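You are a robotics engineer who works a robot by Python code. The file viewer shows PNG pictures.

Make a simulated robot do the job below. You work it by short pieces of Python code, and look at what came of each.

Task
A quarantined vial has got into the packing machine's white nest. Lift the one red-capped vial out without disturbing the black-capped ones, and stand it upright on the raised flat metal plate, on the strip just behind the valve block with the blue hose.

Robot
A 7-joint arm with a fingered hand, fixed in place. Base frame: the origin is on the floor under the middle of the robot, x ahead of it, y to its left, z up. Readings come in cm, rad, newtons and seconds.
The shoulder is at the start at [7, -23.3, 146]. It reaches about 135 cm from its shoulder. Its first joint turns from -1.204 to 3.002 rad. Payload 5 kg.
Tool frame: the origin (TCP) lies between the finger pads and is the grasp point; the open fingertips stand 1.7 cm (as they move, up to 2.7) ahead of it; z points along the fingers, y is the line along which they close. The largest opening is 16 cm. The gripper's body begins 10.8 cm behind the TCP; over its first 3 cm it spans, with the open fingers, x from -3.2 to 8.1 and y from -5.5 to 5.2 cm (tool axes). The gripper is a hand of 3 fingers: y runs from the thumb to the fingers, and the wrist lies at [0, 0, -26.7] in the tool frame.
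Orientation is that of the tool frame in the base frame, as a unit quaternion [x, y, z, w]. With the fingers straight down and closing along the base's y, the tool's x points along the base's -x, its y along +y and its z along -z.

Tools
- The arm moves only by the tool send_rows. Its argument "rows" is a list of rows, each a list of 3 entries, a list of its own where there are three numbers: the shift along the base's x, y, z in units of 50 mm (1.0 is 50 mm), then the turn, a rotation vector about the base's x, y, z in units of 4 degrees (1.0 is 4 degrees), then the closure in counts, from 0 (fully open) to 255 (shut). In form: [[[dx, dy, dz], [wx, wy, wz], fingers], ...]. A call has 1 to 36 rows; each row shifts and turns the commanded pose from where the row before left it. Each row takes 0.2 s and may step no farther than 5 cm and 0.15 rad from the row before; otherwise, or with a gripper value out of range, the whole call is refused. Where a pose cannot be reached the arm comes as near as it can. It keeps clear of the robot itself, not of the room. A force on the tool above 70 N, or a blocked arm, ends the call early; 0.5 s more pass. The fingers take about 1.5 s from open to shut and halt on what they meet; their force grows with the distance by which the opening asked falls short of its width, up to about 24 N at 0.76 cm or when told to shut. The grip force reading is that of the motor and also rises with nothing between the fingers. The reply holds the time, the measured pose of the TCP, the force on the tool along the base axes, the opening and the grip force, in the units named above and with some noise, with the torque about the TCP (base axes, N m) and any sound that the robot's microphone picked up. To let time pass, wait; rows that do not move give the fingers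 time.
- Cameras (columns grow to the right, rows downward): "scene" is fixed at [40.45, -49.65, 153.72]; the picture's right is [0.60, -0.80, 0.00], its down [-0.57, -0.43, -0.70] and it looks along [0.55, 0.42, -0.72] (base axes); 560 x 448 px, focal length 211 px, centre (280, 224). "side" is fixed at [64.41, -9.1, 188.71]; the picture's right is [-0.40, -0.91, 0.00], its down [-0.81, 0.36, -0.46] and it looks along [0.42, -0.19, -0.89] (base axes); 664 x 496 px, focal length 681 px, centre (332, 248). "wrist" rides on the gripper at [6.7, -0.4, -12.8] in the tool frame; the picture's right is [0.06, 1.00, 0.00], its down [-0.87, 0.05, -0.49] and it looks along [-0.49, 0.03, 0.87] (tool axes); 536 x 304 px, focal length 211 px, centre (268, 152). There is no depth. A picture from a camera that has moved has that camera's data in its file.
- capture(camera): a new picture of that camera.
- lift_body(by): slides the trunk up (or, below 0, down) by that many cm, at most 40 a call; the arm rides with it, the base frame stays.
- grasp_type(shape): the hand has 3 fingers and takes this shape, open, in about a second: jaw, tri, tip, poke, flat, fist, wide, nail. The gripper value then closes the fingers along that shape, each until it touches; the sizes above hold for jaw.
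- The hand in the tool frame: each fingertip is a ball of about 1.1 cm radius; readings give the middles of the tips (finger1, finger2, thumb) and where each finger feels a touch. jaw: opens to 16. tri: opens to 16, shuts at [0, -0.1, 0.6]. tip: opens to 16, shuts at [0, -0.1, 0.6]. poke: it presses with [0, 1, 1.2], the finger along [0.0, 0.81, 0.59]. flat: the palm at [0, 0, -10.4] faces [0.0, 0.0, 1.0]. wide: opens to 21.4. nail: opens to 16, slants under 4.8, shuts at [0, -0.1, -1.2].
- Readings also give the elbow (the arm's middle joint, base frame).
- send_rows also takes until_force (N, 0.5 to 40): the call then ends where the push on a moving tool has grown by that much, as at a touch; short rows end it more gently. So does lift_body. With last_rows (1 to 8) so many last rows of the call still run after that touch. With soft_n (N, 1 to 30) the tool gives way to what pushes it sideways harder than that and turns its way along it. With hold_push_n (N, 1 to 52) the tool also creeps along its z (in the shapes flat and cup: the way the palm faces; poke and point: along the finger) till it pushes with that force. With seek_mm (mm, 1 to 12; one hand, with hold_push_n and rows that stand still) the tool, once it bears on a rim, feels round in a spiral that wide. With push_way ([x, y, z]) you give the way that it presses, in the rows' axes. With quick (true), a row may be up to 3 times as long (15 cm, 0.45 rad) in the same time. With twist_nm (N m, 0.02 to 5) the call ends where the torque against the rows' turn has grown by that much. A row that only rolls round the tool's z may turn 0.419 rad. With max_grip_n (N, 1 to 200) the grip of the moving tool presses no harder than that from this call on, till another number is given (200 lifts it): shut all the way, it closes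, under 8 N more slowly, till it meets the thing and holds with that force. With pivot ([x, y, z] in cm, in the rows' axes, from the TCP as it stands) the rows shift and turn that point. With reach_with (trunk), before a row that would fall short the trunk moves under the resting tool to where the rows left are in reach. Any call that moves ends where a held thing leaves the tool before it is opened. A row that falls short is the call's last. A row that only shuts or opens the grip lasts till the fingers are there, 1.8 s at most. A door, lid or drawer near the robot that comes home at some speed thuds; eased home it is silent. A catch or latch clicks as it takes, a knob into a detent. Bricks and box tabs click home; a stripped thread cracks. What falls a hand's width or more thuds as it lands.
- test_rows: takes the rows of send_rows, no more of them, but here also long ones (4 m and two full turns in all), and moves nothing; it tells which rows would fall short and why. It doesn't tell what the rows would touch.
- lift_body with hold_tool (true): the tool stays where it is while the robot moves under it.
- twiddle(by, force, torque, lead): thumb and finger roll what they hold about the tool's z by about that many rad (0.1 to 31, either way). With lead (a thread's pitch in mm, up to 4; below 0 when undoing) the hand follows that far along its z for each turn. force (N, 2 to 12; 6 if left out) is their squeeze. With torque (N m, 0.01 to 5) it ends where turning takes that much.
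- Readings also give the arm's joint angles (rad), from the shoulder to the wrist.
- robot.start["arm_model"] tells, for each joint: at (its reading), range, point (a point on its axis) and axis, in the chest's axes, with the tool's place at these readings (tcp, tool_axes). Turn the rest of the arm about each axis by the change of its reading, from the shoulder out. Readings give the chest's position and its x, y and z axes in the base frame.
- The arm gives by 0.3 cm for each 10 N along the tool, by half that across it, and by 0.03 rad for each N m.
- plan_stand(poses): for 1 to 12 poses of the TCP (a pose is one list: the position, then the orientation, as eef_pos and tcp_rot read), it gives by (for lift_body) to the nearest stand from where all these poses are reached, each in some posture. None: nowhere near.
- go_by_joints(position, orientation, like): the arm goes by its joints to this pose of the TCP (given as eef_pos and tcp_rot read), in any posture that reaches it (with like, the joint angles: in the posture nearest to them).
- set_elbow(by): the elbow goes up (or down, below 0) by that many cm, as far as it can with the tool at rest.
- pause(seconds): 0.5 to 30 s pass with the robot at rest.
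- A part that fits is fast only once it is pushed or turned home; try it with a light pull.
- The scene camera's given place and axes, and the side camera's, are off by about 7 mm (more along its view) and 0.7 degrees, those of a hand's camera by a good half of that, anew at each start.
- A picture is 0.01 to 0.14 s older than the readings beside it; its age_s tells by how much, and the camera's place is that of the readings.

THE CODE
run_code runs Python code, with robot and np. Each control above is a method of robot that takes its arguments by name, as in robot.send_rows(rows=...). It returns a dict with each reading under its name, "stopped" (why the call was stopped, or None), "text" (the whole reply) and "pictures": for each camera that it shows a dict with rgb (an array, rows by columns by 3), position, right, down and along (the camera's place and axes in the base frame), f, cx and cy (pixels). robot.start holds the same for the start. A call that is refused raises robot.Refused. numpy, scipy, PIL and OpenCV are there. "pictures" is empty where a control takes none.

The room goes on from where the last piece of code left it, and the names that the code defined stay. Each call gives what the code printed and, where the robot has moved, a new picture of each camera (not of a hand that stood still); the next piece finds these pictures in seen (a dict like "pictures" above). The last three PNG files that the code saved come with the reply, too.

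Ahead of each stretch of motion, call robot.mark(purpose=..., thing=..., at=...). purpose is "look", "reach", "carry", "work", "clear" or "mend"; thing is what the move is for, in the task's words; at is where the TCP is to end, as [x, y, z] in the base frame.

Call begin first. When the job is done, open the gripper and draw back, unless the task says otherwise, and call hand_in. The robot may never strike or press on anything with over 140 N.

Request:
begin()

```text
The code runs in /workdir/runs/start0.
time: 0.0
eef_pos: [69.01, 6.38, 127.8]
tcp_rot: [0.001, 1.0, 0.001, 0.0]
ft_force: [0.3, 0.6, 0.2]
wrist_torque: [0.02, -0.02, -0.02]
gripper_width: 16.01
finger_force: 0.2
shape: jaw
fingertips: [[1.52, 8.96, 0.75], [-1.48, 8.98, 0.74], [0.03, -9.18, 0.53]]
joint angles: [2.091, 0.253, -1.869, 1.829, -1.286, 0.442, 1.564]
elbow: [55.64, -34.17, 172.26]
trunk travel left (down, up): [-85.0, 9.0]
chest position: [0.66, -0.25, 145.97]
chest axes: [[1.0, -0.0002, -0.0047], [0.0002, 1.0, 0.0021], [0.0047, -0.0021, 1.0]]
at 0 s; pictures: scene, wrist, side
```

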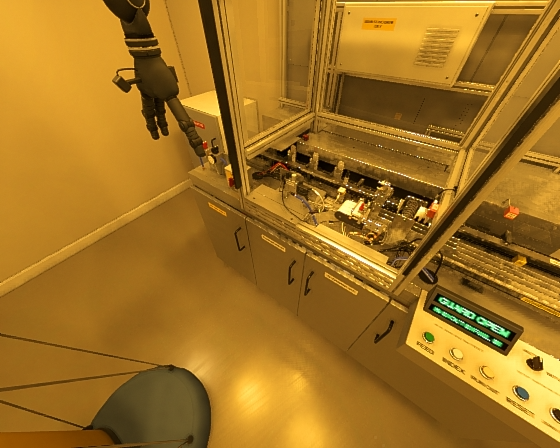

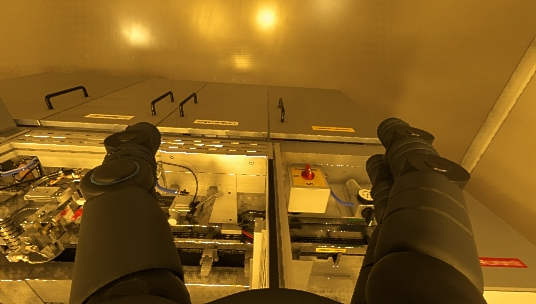

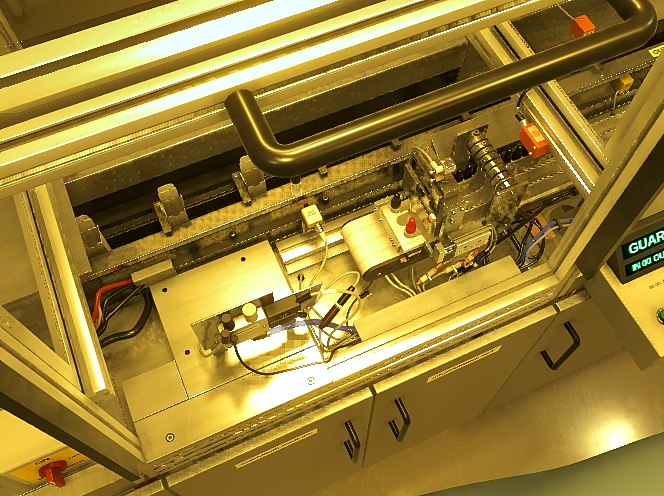

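```python
from PIL import Image
import cv2
print(robot.start.keys())
for k,v in robot.start['pictures'].items():
    print(k,{a:b for a,b in v.items() if a!='rgb'})
print(robot.start['arm_model'])
P=robot.start['pictures']
def crop(p,box,s,name,wb=False):
    im=p['rgb'] if isinstance(p,dict) else p
    x0,y0,x1,y1=box
    a=np.array(im)[y0:y1,x0:x1].astype(np.uint8)
    a=cv2.resize(a,None,fx=s,fy=s,interpolation=cv2.INTER_CUBIC)
    Image.fromarray(a).save(name)
crop(P['side'],(320,130,540,310),5,'a.png')
crop(P['side'],(130,210,390,420),4,'b.png')
crop(P['scene'],(230,120,450,290),5,'c.png')
```

```text
dict_keys(['stopped', 'text', 'time', 'eef_pos', 'tcp_rot', 'ft_force', 'wrist_torque', 'gripper_width', 'finger_force', 'shape', 'fingertips', 'joint angles', 'elbow', 'trunk travel left (down, up)', 'chest position', 'chest axes', 'pictures', 'arm_model'])
scene {'position': array([ 40.45, -49.65, 153.72]), 'right': array([ 0.6032, -0.7976,  0.    ]), 'down': array([-0.5733, -0.4336, -0.6952]), 'along': array([ 0.5545,  0.4194, -0.7188]), 'f': 210.7, 'cx': 280.0, 'cy': 224.0, 'age_s': 0.053}
wrist {'position': array([ 62.31,   6.14, 140.76]), 'right': array([-6.200e-02,  9.981e-01,  2.000e-04]), 'down': array([0.869 , 0.0539, 0.492 ]), 'along': array([ 0.491 ,  0.0307, -0.8706]), 'f': 211.2, 'cx': 268.0, 'cy': 152.0, 'age_s': 0.041}
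side {'position': array([ 64.41,  -9.1 , 188.71]), 'right': array([-0.4042, -0.9147,  0.    ]), 'down': array([-0.8119,  0.3587, -0.4606]), 'along': array([ 0.4213, -0.1862, -0.8876]), 'f': 681.4, 'cx': 332.0, 'cy': 248.0, 'age_s': 0.032}
{'at': [2.09073, 0.25255, -1.86907, 1.82823, -1.28613, 0.44104, 1.56399], 'range': [[-1.15192, 2.96706], [-0.40143, 2.56563], [-2.56563, 2.56563], [0.03491, 2.51327], [-1.46608, 1.46608], [-2.00713, 2.00713], [-3.00197, 3.00197]], 'point': [[6.31, -14.22, 0.11], [6.31, -23.02, 0.13], [20.43, -27.21, 8.31], [54.71, -33.51, 26.89], [63.57, 7.11, 17.68], [67.67, 7.06, 9.19], [67.71, 7.04, 3.69]], 'axis': [[0.0, -1.0, 0.0021], [0.501, -0.0018, -0.8655], [0.838, -0.2489, 0.4856], [-0.4152, 0.2864, 0.8634], [0.9005, -0.0051, 0.4348], [0.0072, 1.0, -0.0031], [0.0088, -0.0031, -1.0]], 'slides': [False, False, False, False, False, False, False], 'tcp': [67.9, 6.97, -17.48], 'tool_axes': [[-1.0, 0.0003, -0.0088], [0.0004, 1.0, -0.0031], [0.0088, -0.0031, -1.0]]}
at 0 s; pictures: a.png, b.png, c.png
```

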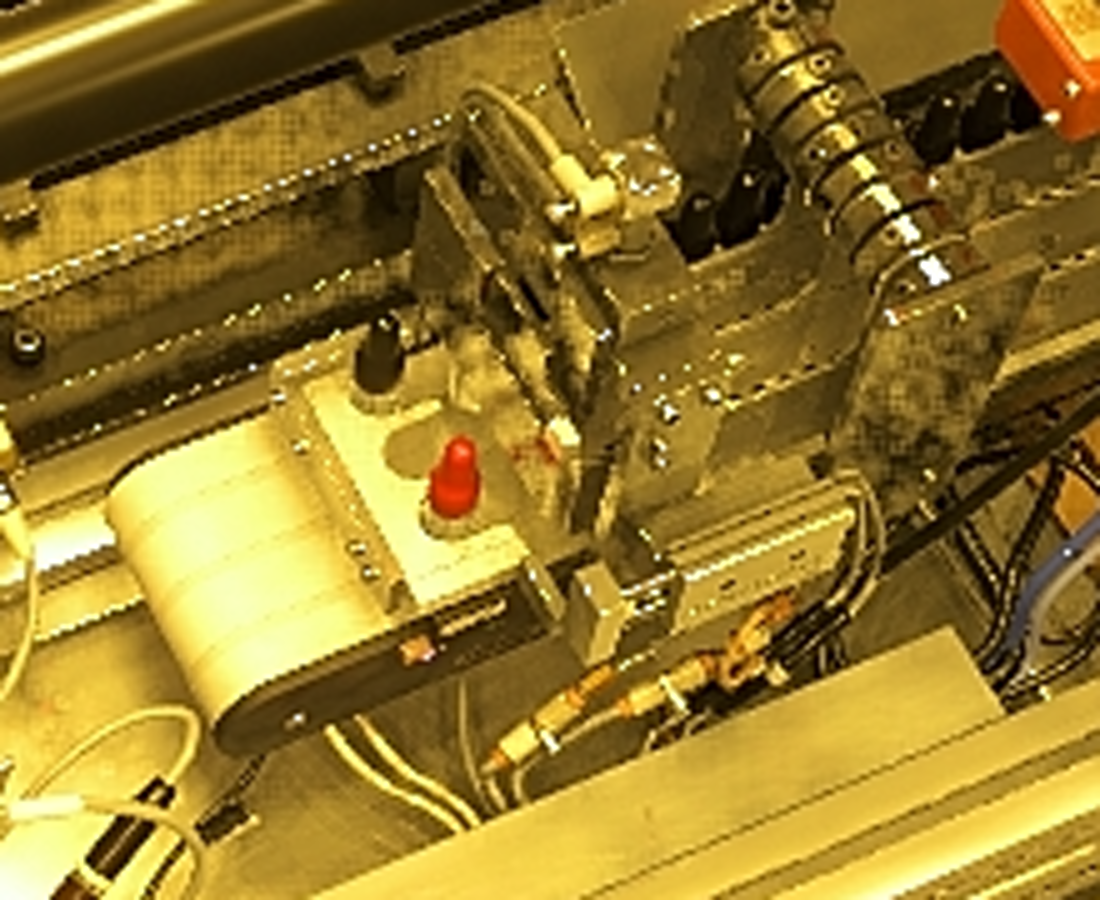

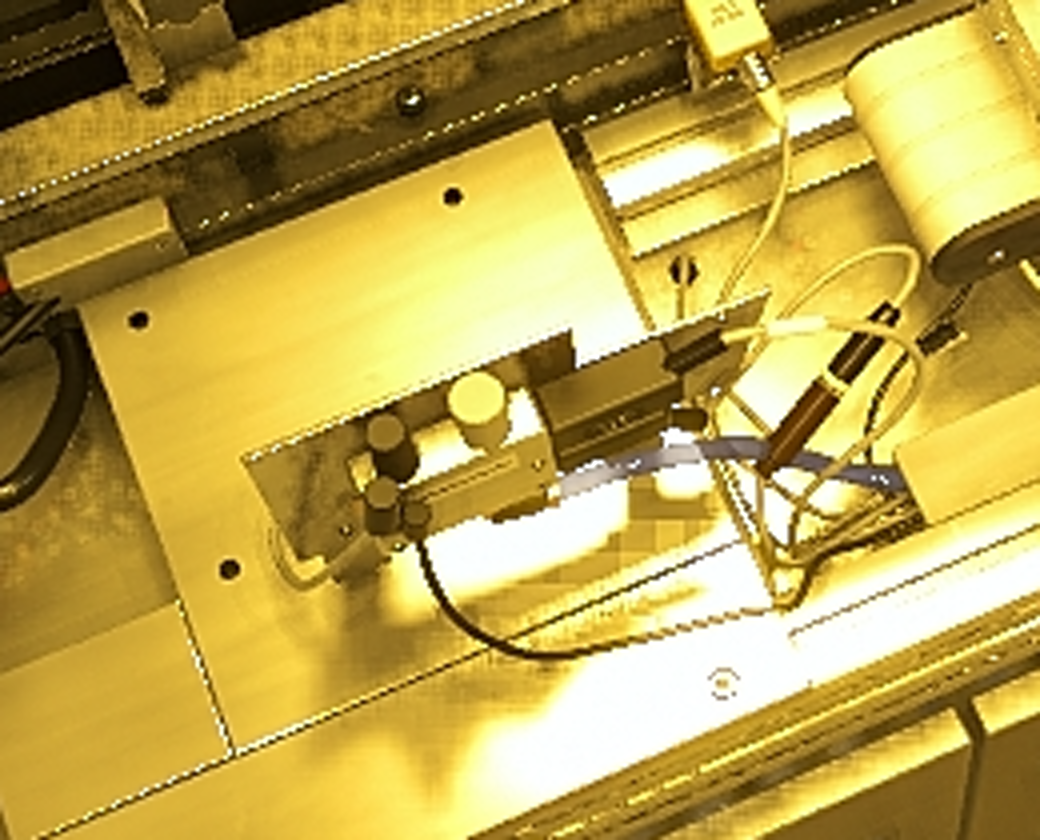

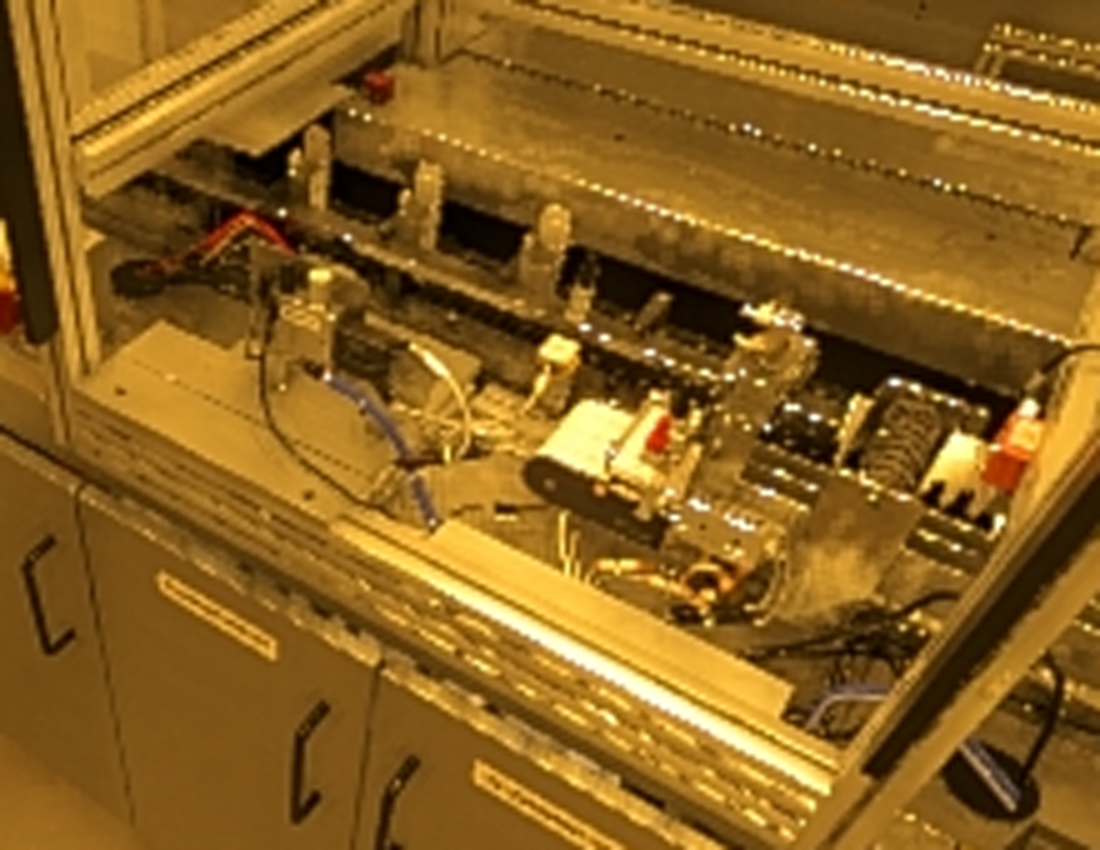

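```python
def avg(cam,n=8):
    ps=[robot.capture(camera=cam)['pictures'][cam] for i in range(n)]
    p=dict(ps[-1]); p['rgb']=np.mean([q['rgb'].astype(float) for q in ps],axis=0).round().astype(np.uint8)
    return p
S0=avg('side'); C0=avg('scene'); W0=avg('wrist')
def ray(p,u,v):
    d=np.array(p['along'])+np.array(p['right'])*(u-p['cx'])/p['f']+np.array(p['down'])*(v-p['cy'])/p['f']
    return np.array(p['position'],float),d/np.linalg.norm(d)
def tri(*obs):
    A=np.zeros((3,3));b=np.zeros(3);R=[]
    for p,u,v in obs:
        o,d=ray(p,u,v);M=np.eye(3)-np.outer(d,d);A+=M;b+=M@o;R.append((o,M))
    x=np.linalg.solve(A,b)
    return x.round(2),[round(float(np.linalg.norm(M@(x-o))),2) for o,M in R]
def proj(p,X):
    d=np.array(X,float)-p['position'];z=d@p['along']
    return np.array([p['cx']+p['f']*(d@p['right'])/z,p['cy']+p['f']*(d@p['down'])/z])
def onz(p,u,v,z):
    o,d=ray(p,u,v);return (o+d*(z-o[2])/d[2]).round(2)
def wb(p,g=0.9):
    a=p['rgb'].astype(float); m=a.reshape(-1,3).mean(0); a=a/m*110
    return np.clip(a,0,255).astype(np.uint8)
crop(S0,(0,0,664,496),2,'a.png')
crop(C0,(80,0,560,400),3,'b.png')
crop(W0,(0,0,536,304),3,'c.png')
print('cap top',tri((S0,412,218.5),(C0,362.5,203.5)))
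print('cap base',tri((S0,410.5,232),(C0,361,210)))
print('knob',tri((S0,249,310),(C0,294,175)))
print('sensor',tri((S0,311,213),(C0,341.5,189.5)))
```

```text
cap top (array([103.6 , -38.66, 105.3 ]), [0.18, 0.18])
cap base (array([103.29, -38.76, 102.35]), [0.12, 0.12])
knob (array([ 98.14, -12.66, 109.6 ]), [0.04, 0.04])
sensor (array([112.86, -27.06, 100.62]), [0.04, 0.04])
at 0 s; pictures: a.png, b.png, c.png
```

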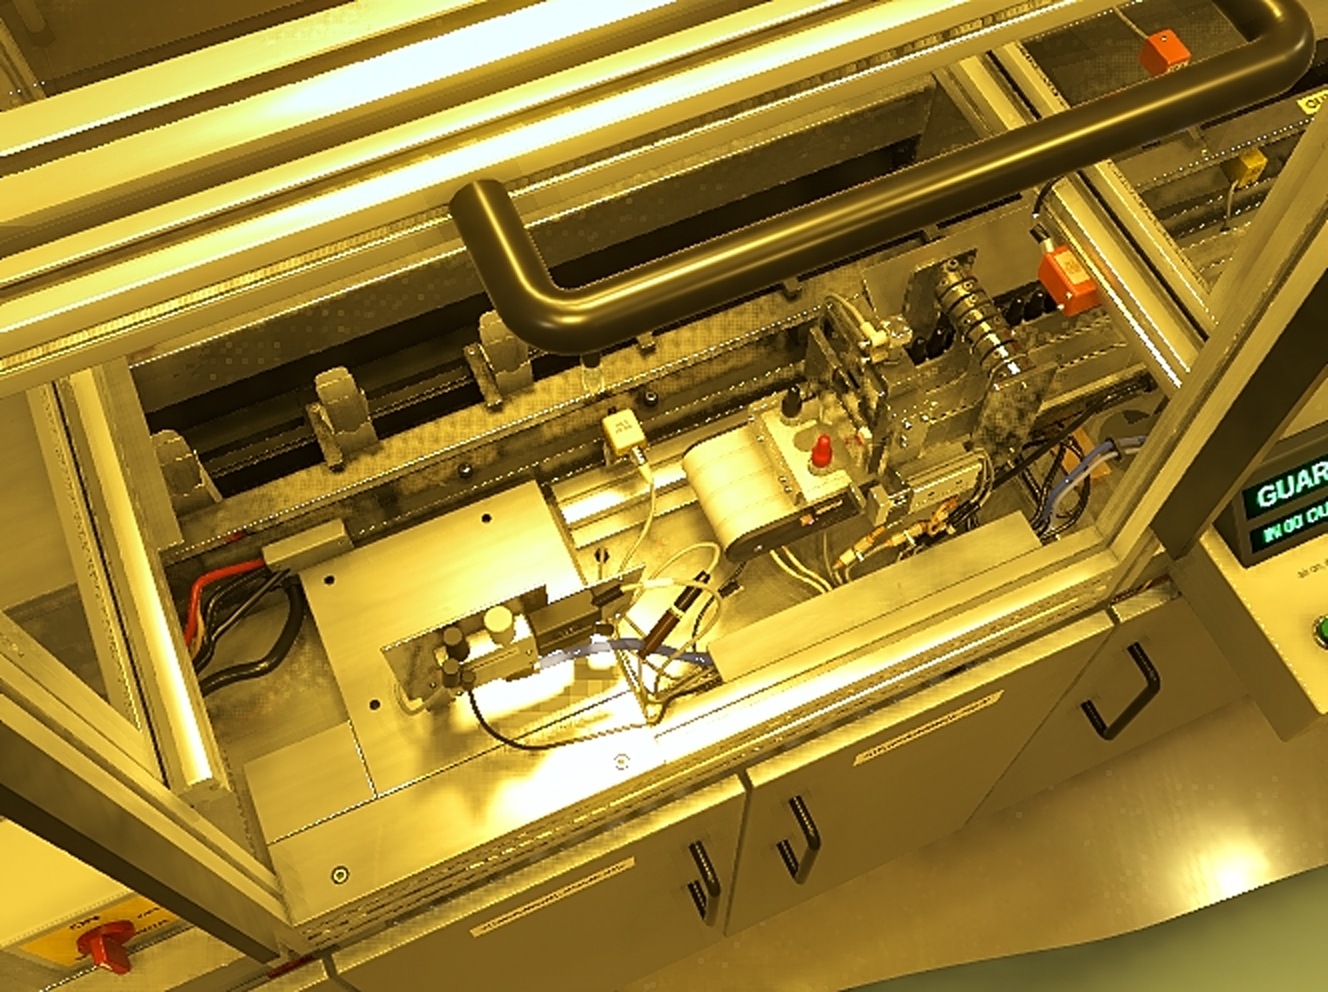

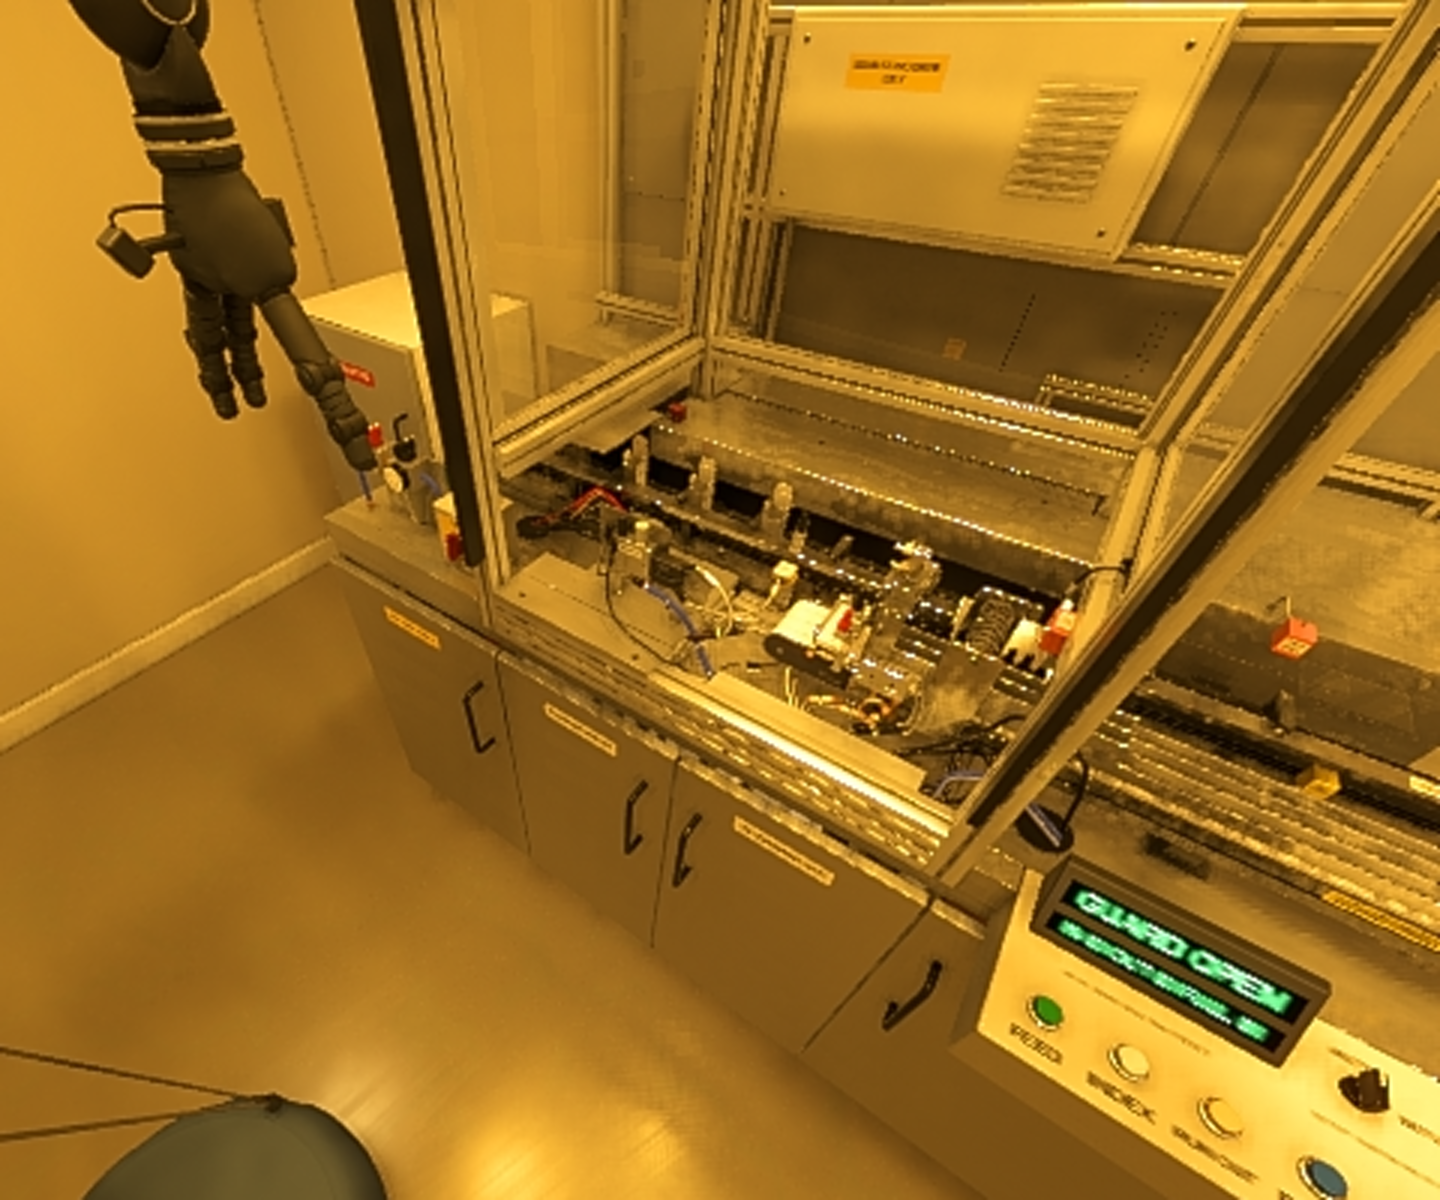

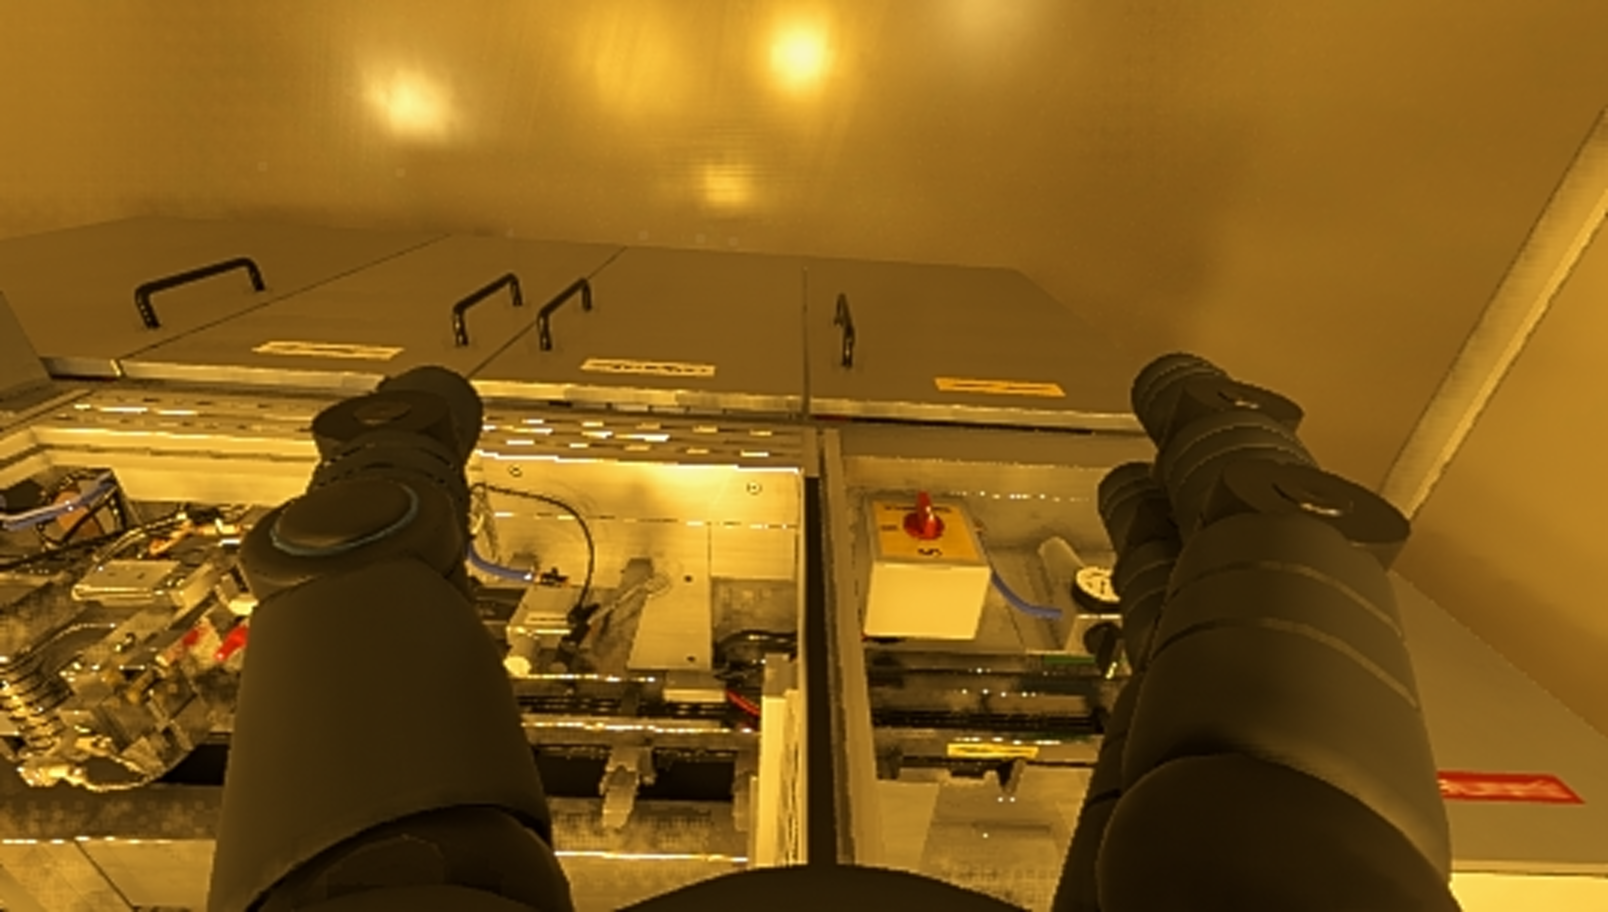

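```python
def zoom(p,box,s,name,step=10,pts=None,gam=1.0):
    x0,y0,x1,y1=box
    a=np.array(p['rgb'])[y0:y1,x0:x1].astype(float)
    a=(255*(a/255)**gam).astype(np.uint8)
    a=cv2.resize(a,None,fx=s,fy=s,interpolation=cv2.INTER_CUBIC).copy()
    for x in range((x0//step+1)*step,x1,step):
        X=int((x-x0+.5)*s); cv2.line(a,(X,0),(X,8),(0,255,255),1); cv2.putText(a,str(x),(X-12,20),0,.38,(0,255,255),1)
    for y in range((y0//step+1)*step,y1,step):
        Y=int((y-y0+.5)*s); cv2.line(a,(0,Y),(8,Y),(0,255,255),1); cv2.putText(a,str(y),(10,Y+4),0,.38,(0,255,255),1)
    if pts is not None:
        for q in pts:
            u,v=proj(p,q); cv2.circle(a,(int((u-x0+.5)*s),int((v-y0+.5)*s)),3,(0,100,255),1)
    Image.fromarray(a).save(name)
print('hole back-left',tri((S0,164.5,290),(W0,230.5,219.5)))
print('hole front-left',tri((S0,187,352),(W0,229.3,193)))
print('screw',tri((S0,169.5,437),(W0,251,162.5),(C0,254,198)))
print('screw2',tri((S0,310.5,381),(W0,171.5,156.7),(C0,291.5,219)))
print('knob',tri((S0,249,310),(C0,294,175),(W0,172,221.5)))
zoom(S0,(360,150,470,270),9,'a.png')
zoom(C0,(325,170,415,250),11,'b.png')
zoom(W0,(0,170,110,280),9,'c.png')
```

```text
hole back-left (array([113.2 ,  -2.57,  94.04]), [0.28, 0.28])
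hole front-left (array([102.39,  -2.61,  94.24]), [0.3, 0.3])
screw (array([91.5 ,  3.33, 94.93]), [0.3, 0.27, 0.08])
screw2 (array([ 91.23, -17.11,  94.32]), [0.47, 0.38, 0.11])
knob (array([ 98.53, -12.37, 109.02]), [0.36, 0.21, 0.31])
at 0 s; pictures: a.png, b.png, c.png
```

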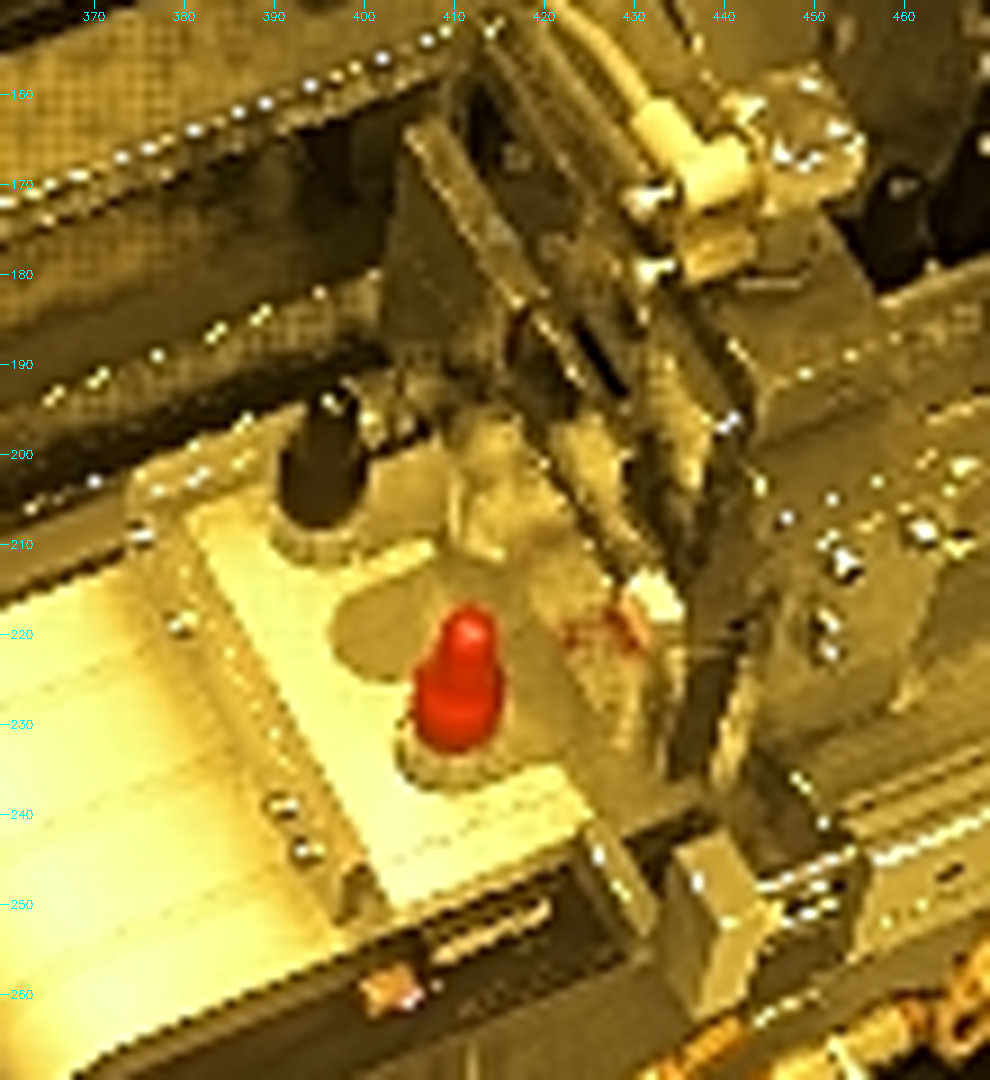

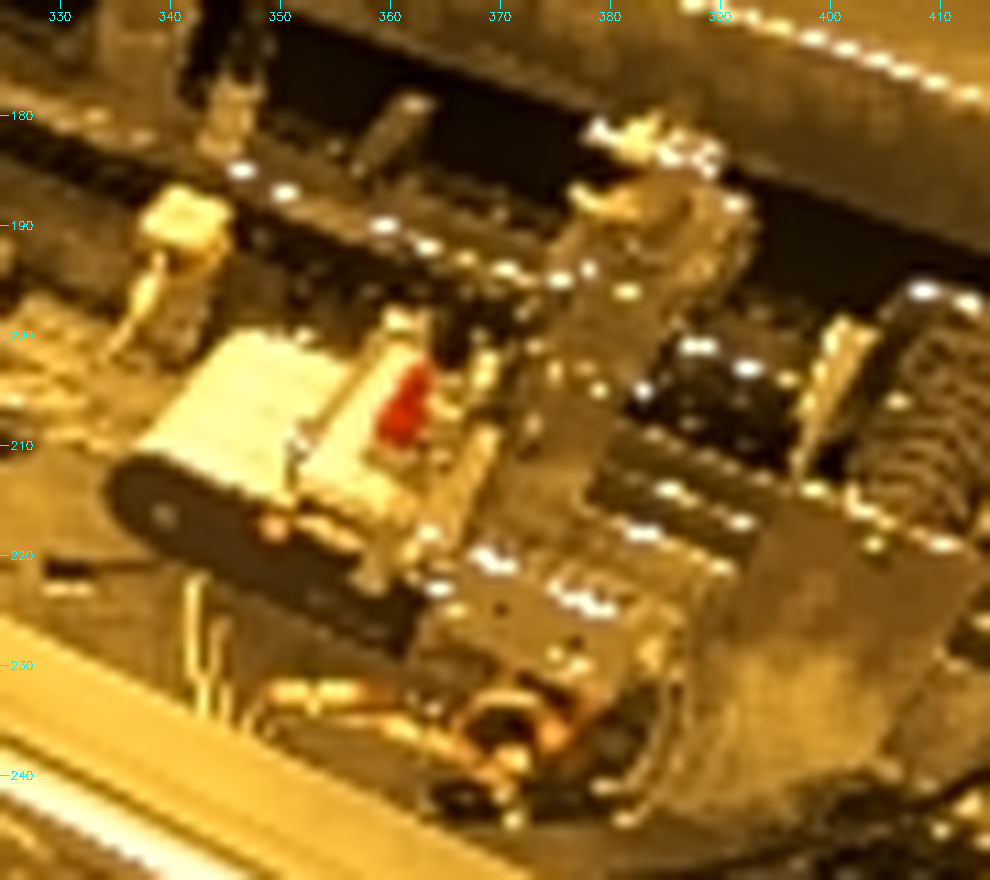

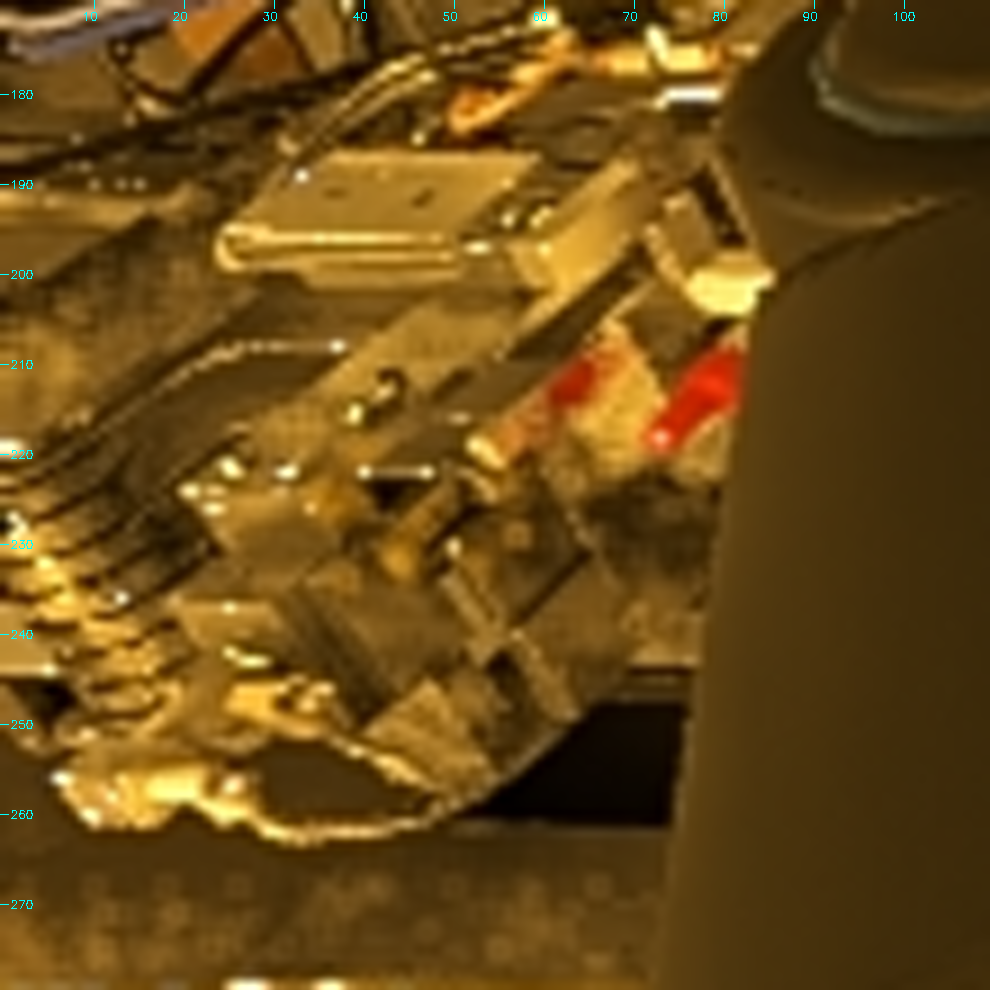

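```python
def onx(p,u,v,x):
    o,d=ray(p,u,v);return (o+d*(x-o[0])/d[0]).round(2)
def ony(p,u,v,y):
    o,d=ray(p,u,v);return (o+d*(y-o[1])/d[1]).round(2)
print('cap top',tri((S0,411.7,219),(C0,362.7,203.2),(W0,73,218)))
print('cap top s/c',tri((S0,411.7,219),(C0,362.7,203.2)))
print('cap top s/w',tri((S0,411.7,219),(W0,73,218)))
print('black top',onz(S0,396.5,195,105.2), tri((S0,396.5,195),(C0,366.5,196)))
print('gate front bright',tri((S0,432,216),(W0,54,220)),tri((S0,432,216),(C0,369,209)))
print('cyl top',tri((S0,449,165),(C0,387,183),(W0,11,258)))
print('gate top front',tri((S0,440.5,196.5),(W0,33,237)))
print('nest corners')
for z in (100,101):
    print([onz(S0,u,v,z) for u,v in [(380.5,207),(403,249),(425,240),(422,235),(409,233),(402,220),(394.5,208)]])
print('door')
for x in (82,84,86,88):
    print(x,[onx(S0,u,v,x) for u,v in [(0,195),(225,115),(500,25)]])
for x in (78,80,82):
    print('handle',x,[onx(S0,u,v,x) for u,v in [(285,160),(635,25)]], onx(S0,240,100,x+5))
print('posts',tri((S0,140,470),(W0,270,143)),tri((S0,555,297),(C0,390,291)))
print('plate',[onz(S0,u,v,94.2) for u,v in [(149,287),(268,240),(188,398),(315,346),(164.5,290),(243,259)]])
zoom(S0,(170,270,370,390),6,'a.png')
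zoom(C0,(260,150,340,235),11,'b.png')
zoom(W0,(150,150,260,240),9,'c.png')
```

```text
cap top (array([104.09, -38.59, 104.57]), [0.41, 0.32, 0.39])
cap top s/c (array([103.56, -38.62, 105.41]), [0.09, 0.09])
cap top s/w (array([104.63, -39.25, 103.59]), [0.18, 0.18])
black top [108.16 -38.58 105.2 ] (array([107.76, -38.27, 105.8 ]), [0.11, 0.11])
gate front bright (array([102.96, -41.25, 105.8 ]), [0.28, 0.28]) (array([102.99, -41.54, 104.74]), [0.29, 0.29])
cyl top (array([104.8 , -43.2 , 114.65]), [0.43, 0.4, 0.45])
gate top front (array([103.18, -41.93, 110.28]), [0.35, 0.35])
nest corners
[array([109.95, -37.25, 100.  ]), array([102.16, -37.16, 100.  ]), array([102.19, -40.8 , 100.  ]), array([103.11, -40.78, 100.  ]), array([104.19, -39.17, 100.  ]), array([106.6 , -39.22, 100.  ]), array([108.93, -39.11, 100.  ])]
[array([109.43, -36.94, 101.  ]), array([101.73, -36.84, 101.  ]), array([101.76, -40.44, 101.  ]), array([102.68, -40.42, 101.  ]), array([103.74, -38.83, 101.  ]), array([106.12, -38.88, 101.  ]), array([108.43, -38.78, 101.  ])]
door
82 [array([ 82.  ,  -3.12, 166.72]), array([ 82.  , -12.18, 166.9 ]), array([ 82.  , -24.95, 166.64])]
84 [array([ 84.  ,  -2.44, 164.22]), array([ 84.  , -12.53, 164.42]), array([ 84.  , -26.75, 164.13])]
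86 [array([ 86.  ,  -1.76, 161.72]), array([ 86.  , -12.88, 161.94]), array([ 86.  , -28.55, 161.62])]
88 [array([ 88.  ,  -1.08, 159.22]), array([ 88.  , -13.23, 159.46]), array([ 88.  , -30.35, 159.12])]
handle 78 [array([ 78.  , -13.26, 168.4 ]), array([ 78.  , -28.13, 168.97])] [ 83.   -13.11 166.26]
handle 80 [array([ 80.  , -13.87, 165.41]), array([ 80.  , -30.93, 166.06])] [ 85.   -13.54 163.85]
handle 82 [array([ 82.  , -14.48, 162.42]), array([ 82.  , -33.73, 163.16])] [ 87.   -13.97 161.43]
posts (array([91.07,  9.1 , 85.04]), [0.7, 0.7]) (array([ 89.65, -59.55,  86.91]), [0.41, 0.41])
plate [array([114.4 ,  -0.83,  94.2 ]), array([114.63, -20.3 ,  94.2 ]), array([95.75, -0.88, 94.2 ]), array([ 95.58, -20.18,  94.2 ]), array([112.97,  -2.83,  94.2 ]), array([113.09, -15.53,  94.2 ])]
at 0 s; pictures: a.png, b.png, c.png
```

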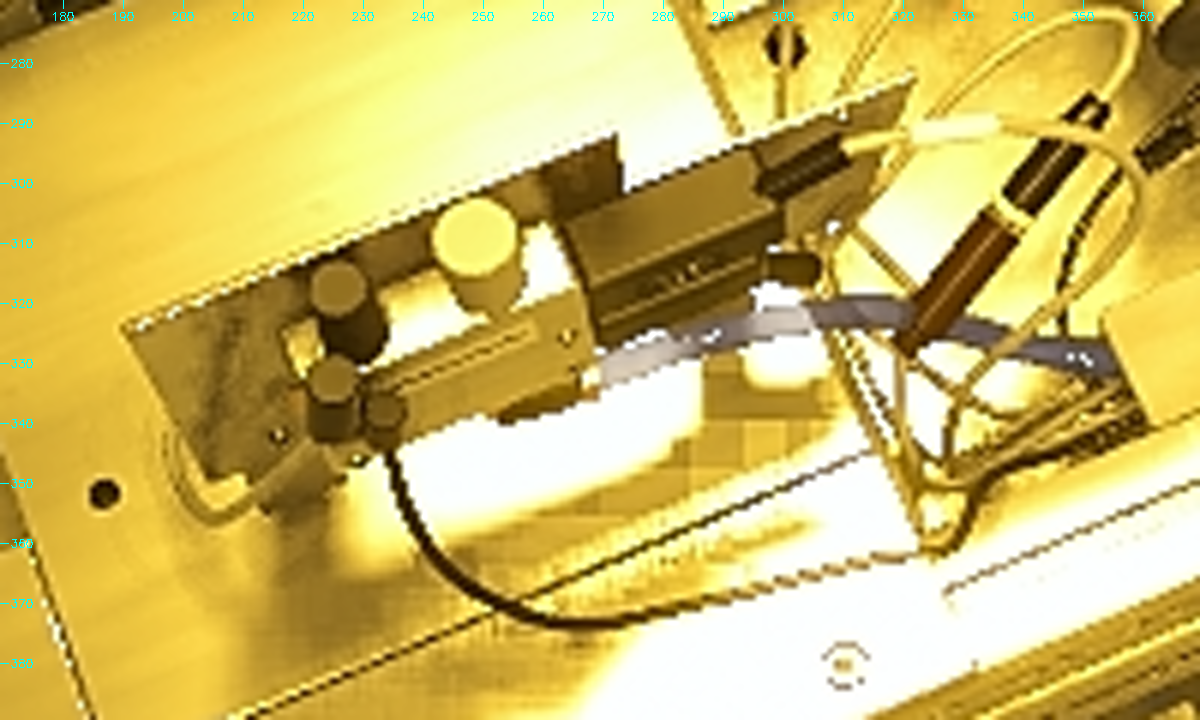

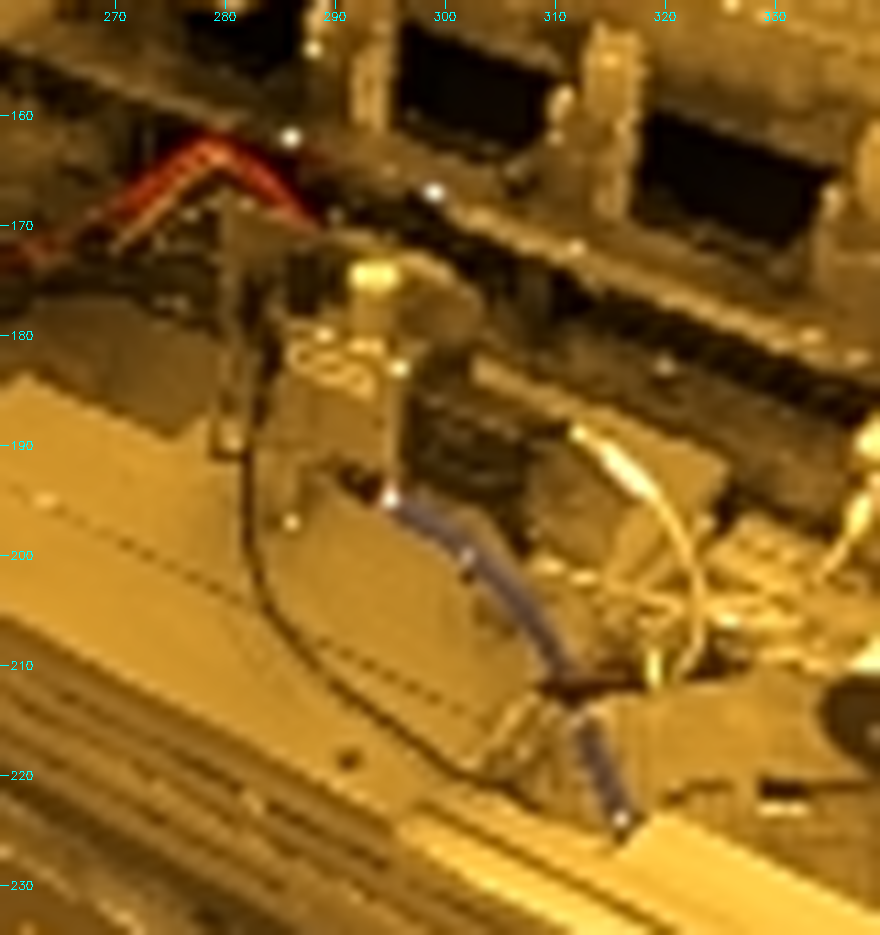

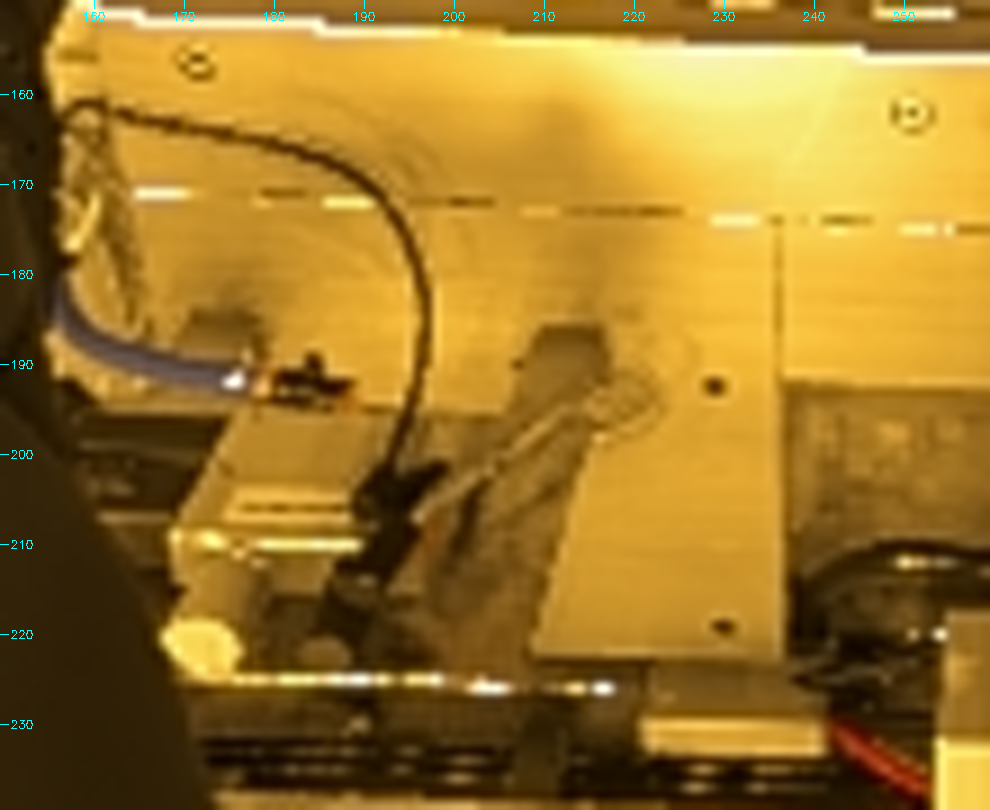

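```python
from scipy.spatial.transform import Rotation as Rot
print('bracket top L',tri((S0,191,324),(C0,280,168),(W0,217.5,226)))
print('bracket top R',tri((S0,272,292),(C0,302,176)))
print('bracket ext R',tri((S0,321.5,282),(C0,325.5,192)))
print('fitting',tri((S0,438,169),(C0,383,182.5),(W0,19,257.5)))
def orient(yaw,lean):
    # yaw about base z from the start orientation; lean>0 puts the wrist toward tool -x (camera on upper side)
    R0=Rot.from_quat([0,1,0,0])
    return Rot.from_euler('z',yaw,degrees=True)*R0*Rot.from_euler('y',lean,degrees=True)
cur=robot.start
def testpose(p,R,cur):
    dp=(np.array(p)-cur['eef_pos'])/5
    w=np.degrees((R*Rot.from_quat(cur['tcp_rot']).inv()).as_rotvec())/4
    return robot.test_rows(rows=[[dp.tolist(),w.tolist(),0]])['text']
for yaw,lean in [(90,30),(120,30),(-90,-25),(-60,-25),(-45,-20),(70,30)]:
    R=orient(yaw,lean)
    print(yaw,lean,R.as_matrix().T.round(2).tolist()); print(testpose([103.6,-38.6,104],R,cur))
robot.mark(purpose='reach',thing='red-capped vial',at=[103.6,-38.6,104])
r=robot.grasp_type(shape='tip'); print(r['text'])
```

```text
bracket top L (array([100.62,  -4.06, 107.74]), [1.38, 0.43, 1.24])
bracket top R (array([ 98.82, -15.98, 110.2 ]), [0.25, 0.25])
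bracket ext R (array([100.85, -24.14, 104.84]), [1.06, 1.06])
fitting (array([105.01, -41.94, 114.28]), [0.28, 0.35, 0.33])
90 30 [[-0.0, -0.87, 0.5], [-1.0, 0.0, 0.0], [-0.0, -0.5, -0.87]]
every row is in reach
fingertips at the last pose, as now bent (base frame): [[94.6, -40.1, 104.2], [94.6, -37.5, 102.7], [112.8, -38.6, 103.7]]
120 30 [[0.43, -0.75, 0.5], [-0.87, -0.5, -0.0], [0.25, -0.43, -0.87]]
every row is in reach
fingertips at the last pose, as now bent (base frame): [[96.6, -44.4, 104.2], [95.3, -42.1, 102.7], [111.6, -34.0, 103.7]]
-90 -25 [[-0.0, 0.91, -0.42], [1.0, 0.0, 0.0], [0.0, -0.42, -0.91]]
every row is in reach
fingertips at the last pose, as now bent (base frame): [[112.6, -37.3, 102.8], [112.6, -40.1, 104.1], [94.4, -38.6, 103.7]]
-60 -25 [[-0.45, 0.78, -0.42], [0.87, 0.5, 0.0], [0.21, -0.37, -0.91]]
every row is in reach
fingertips at the last pose, as now bent (base frame): [[110.8, -33.0, 102.8], [112.2, -35.3, 104.1], [95.7, -43.2, 103.7]]
-45 -20 [[-0.66, 0.66, -0.34], [0.71, 0.71, 0.0], [0.24, -0.24, -0.94]]
every row is in reach
fingertips at the last pose, as now bent (base frame): [[109.1, -31.2, 102.9], [111.1, -33.2, 103.9], [97.2, -45.1, 103.7]]
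70 30 [[-0.3, -0.81, 0.5], [-0.94, 0.34, 0.0], [-0.17, -0.47, -0.87]]
would fall short: row 1 (row 1: joint 3, 5 at its end (1 is at the shoulder); short by 9.6 cm and 0.209 rad; another posture of the arm reaches the last pose; with reach_with the robot looks for a place from which the rows are in reach)
fingertips at the last pose, as now bent (base frame): [[94.5, -36.9, 104.2], [95.4, -34.5, 102.7], [112.1, -41.8, 103.7]]
time: 0.9
eef_pos: [69.03, 6.43, 127.79]
tcp_rot: [0.001, 1.0, 0.001, 0.0]
ft_force: [1.2, -0.1, -0.3]
wrist_torque: [0.02, 0.0, -0.01]
gripper_width: 16.01
finger_force: 0.1
shape: tip
fingertips: [[1.52, 8.96, 0.75], [-1.48, 8.98, 0.74], [0.03, -9.18, 0.53]]
joint angles: [2.091, 0.253, -1.869, 1.827, -1.286, 0.442, 1.564]
elbow: [55.64, -34.17, 172.26]
trunk travel left (down, up): [-85.0, 9.0]
chest position: [0.66, -0.24, 145.97]
chest axes: [[1.0, 0.0, -0.0047], [0.0, 1.0, 0.0021], [0.0047, -0.0021, 1.0]]
at 1 s; pictures: scene, wrist, side
```

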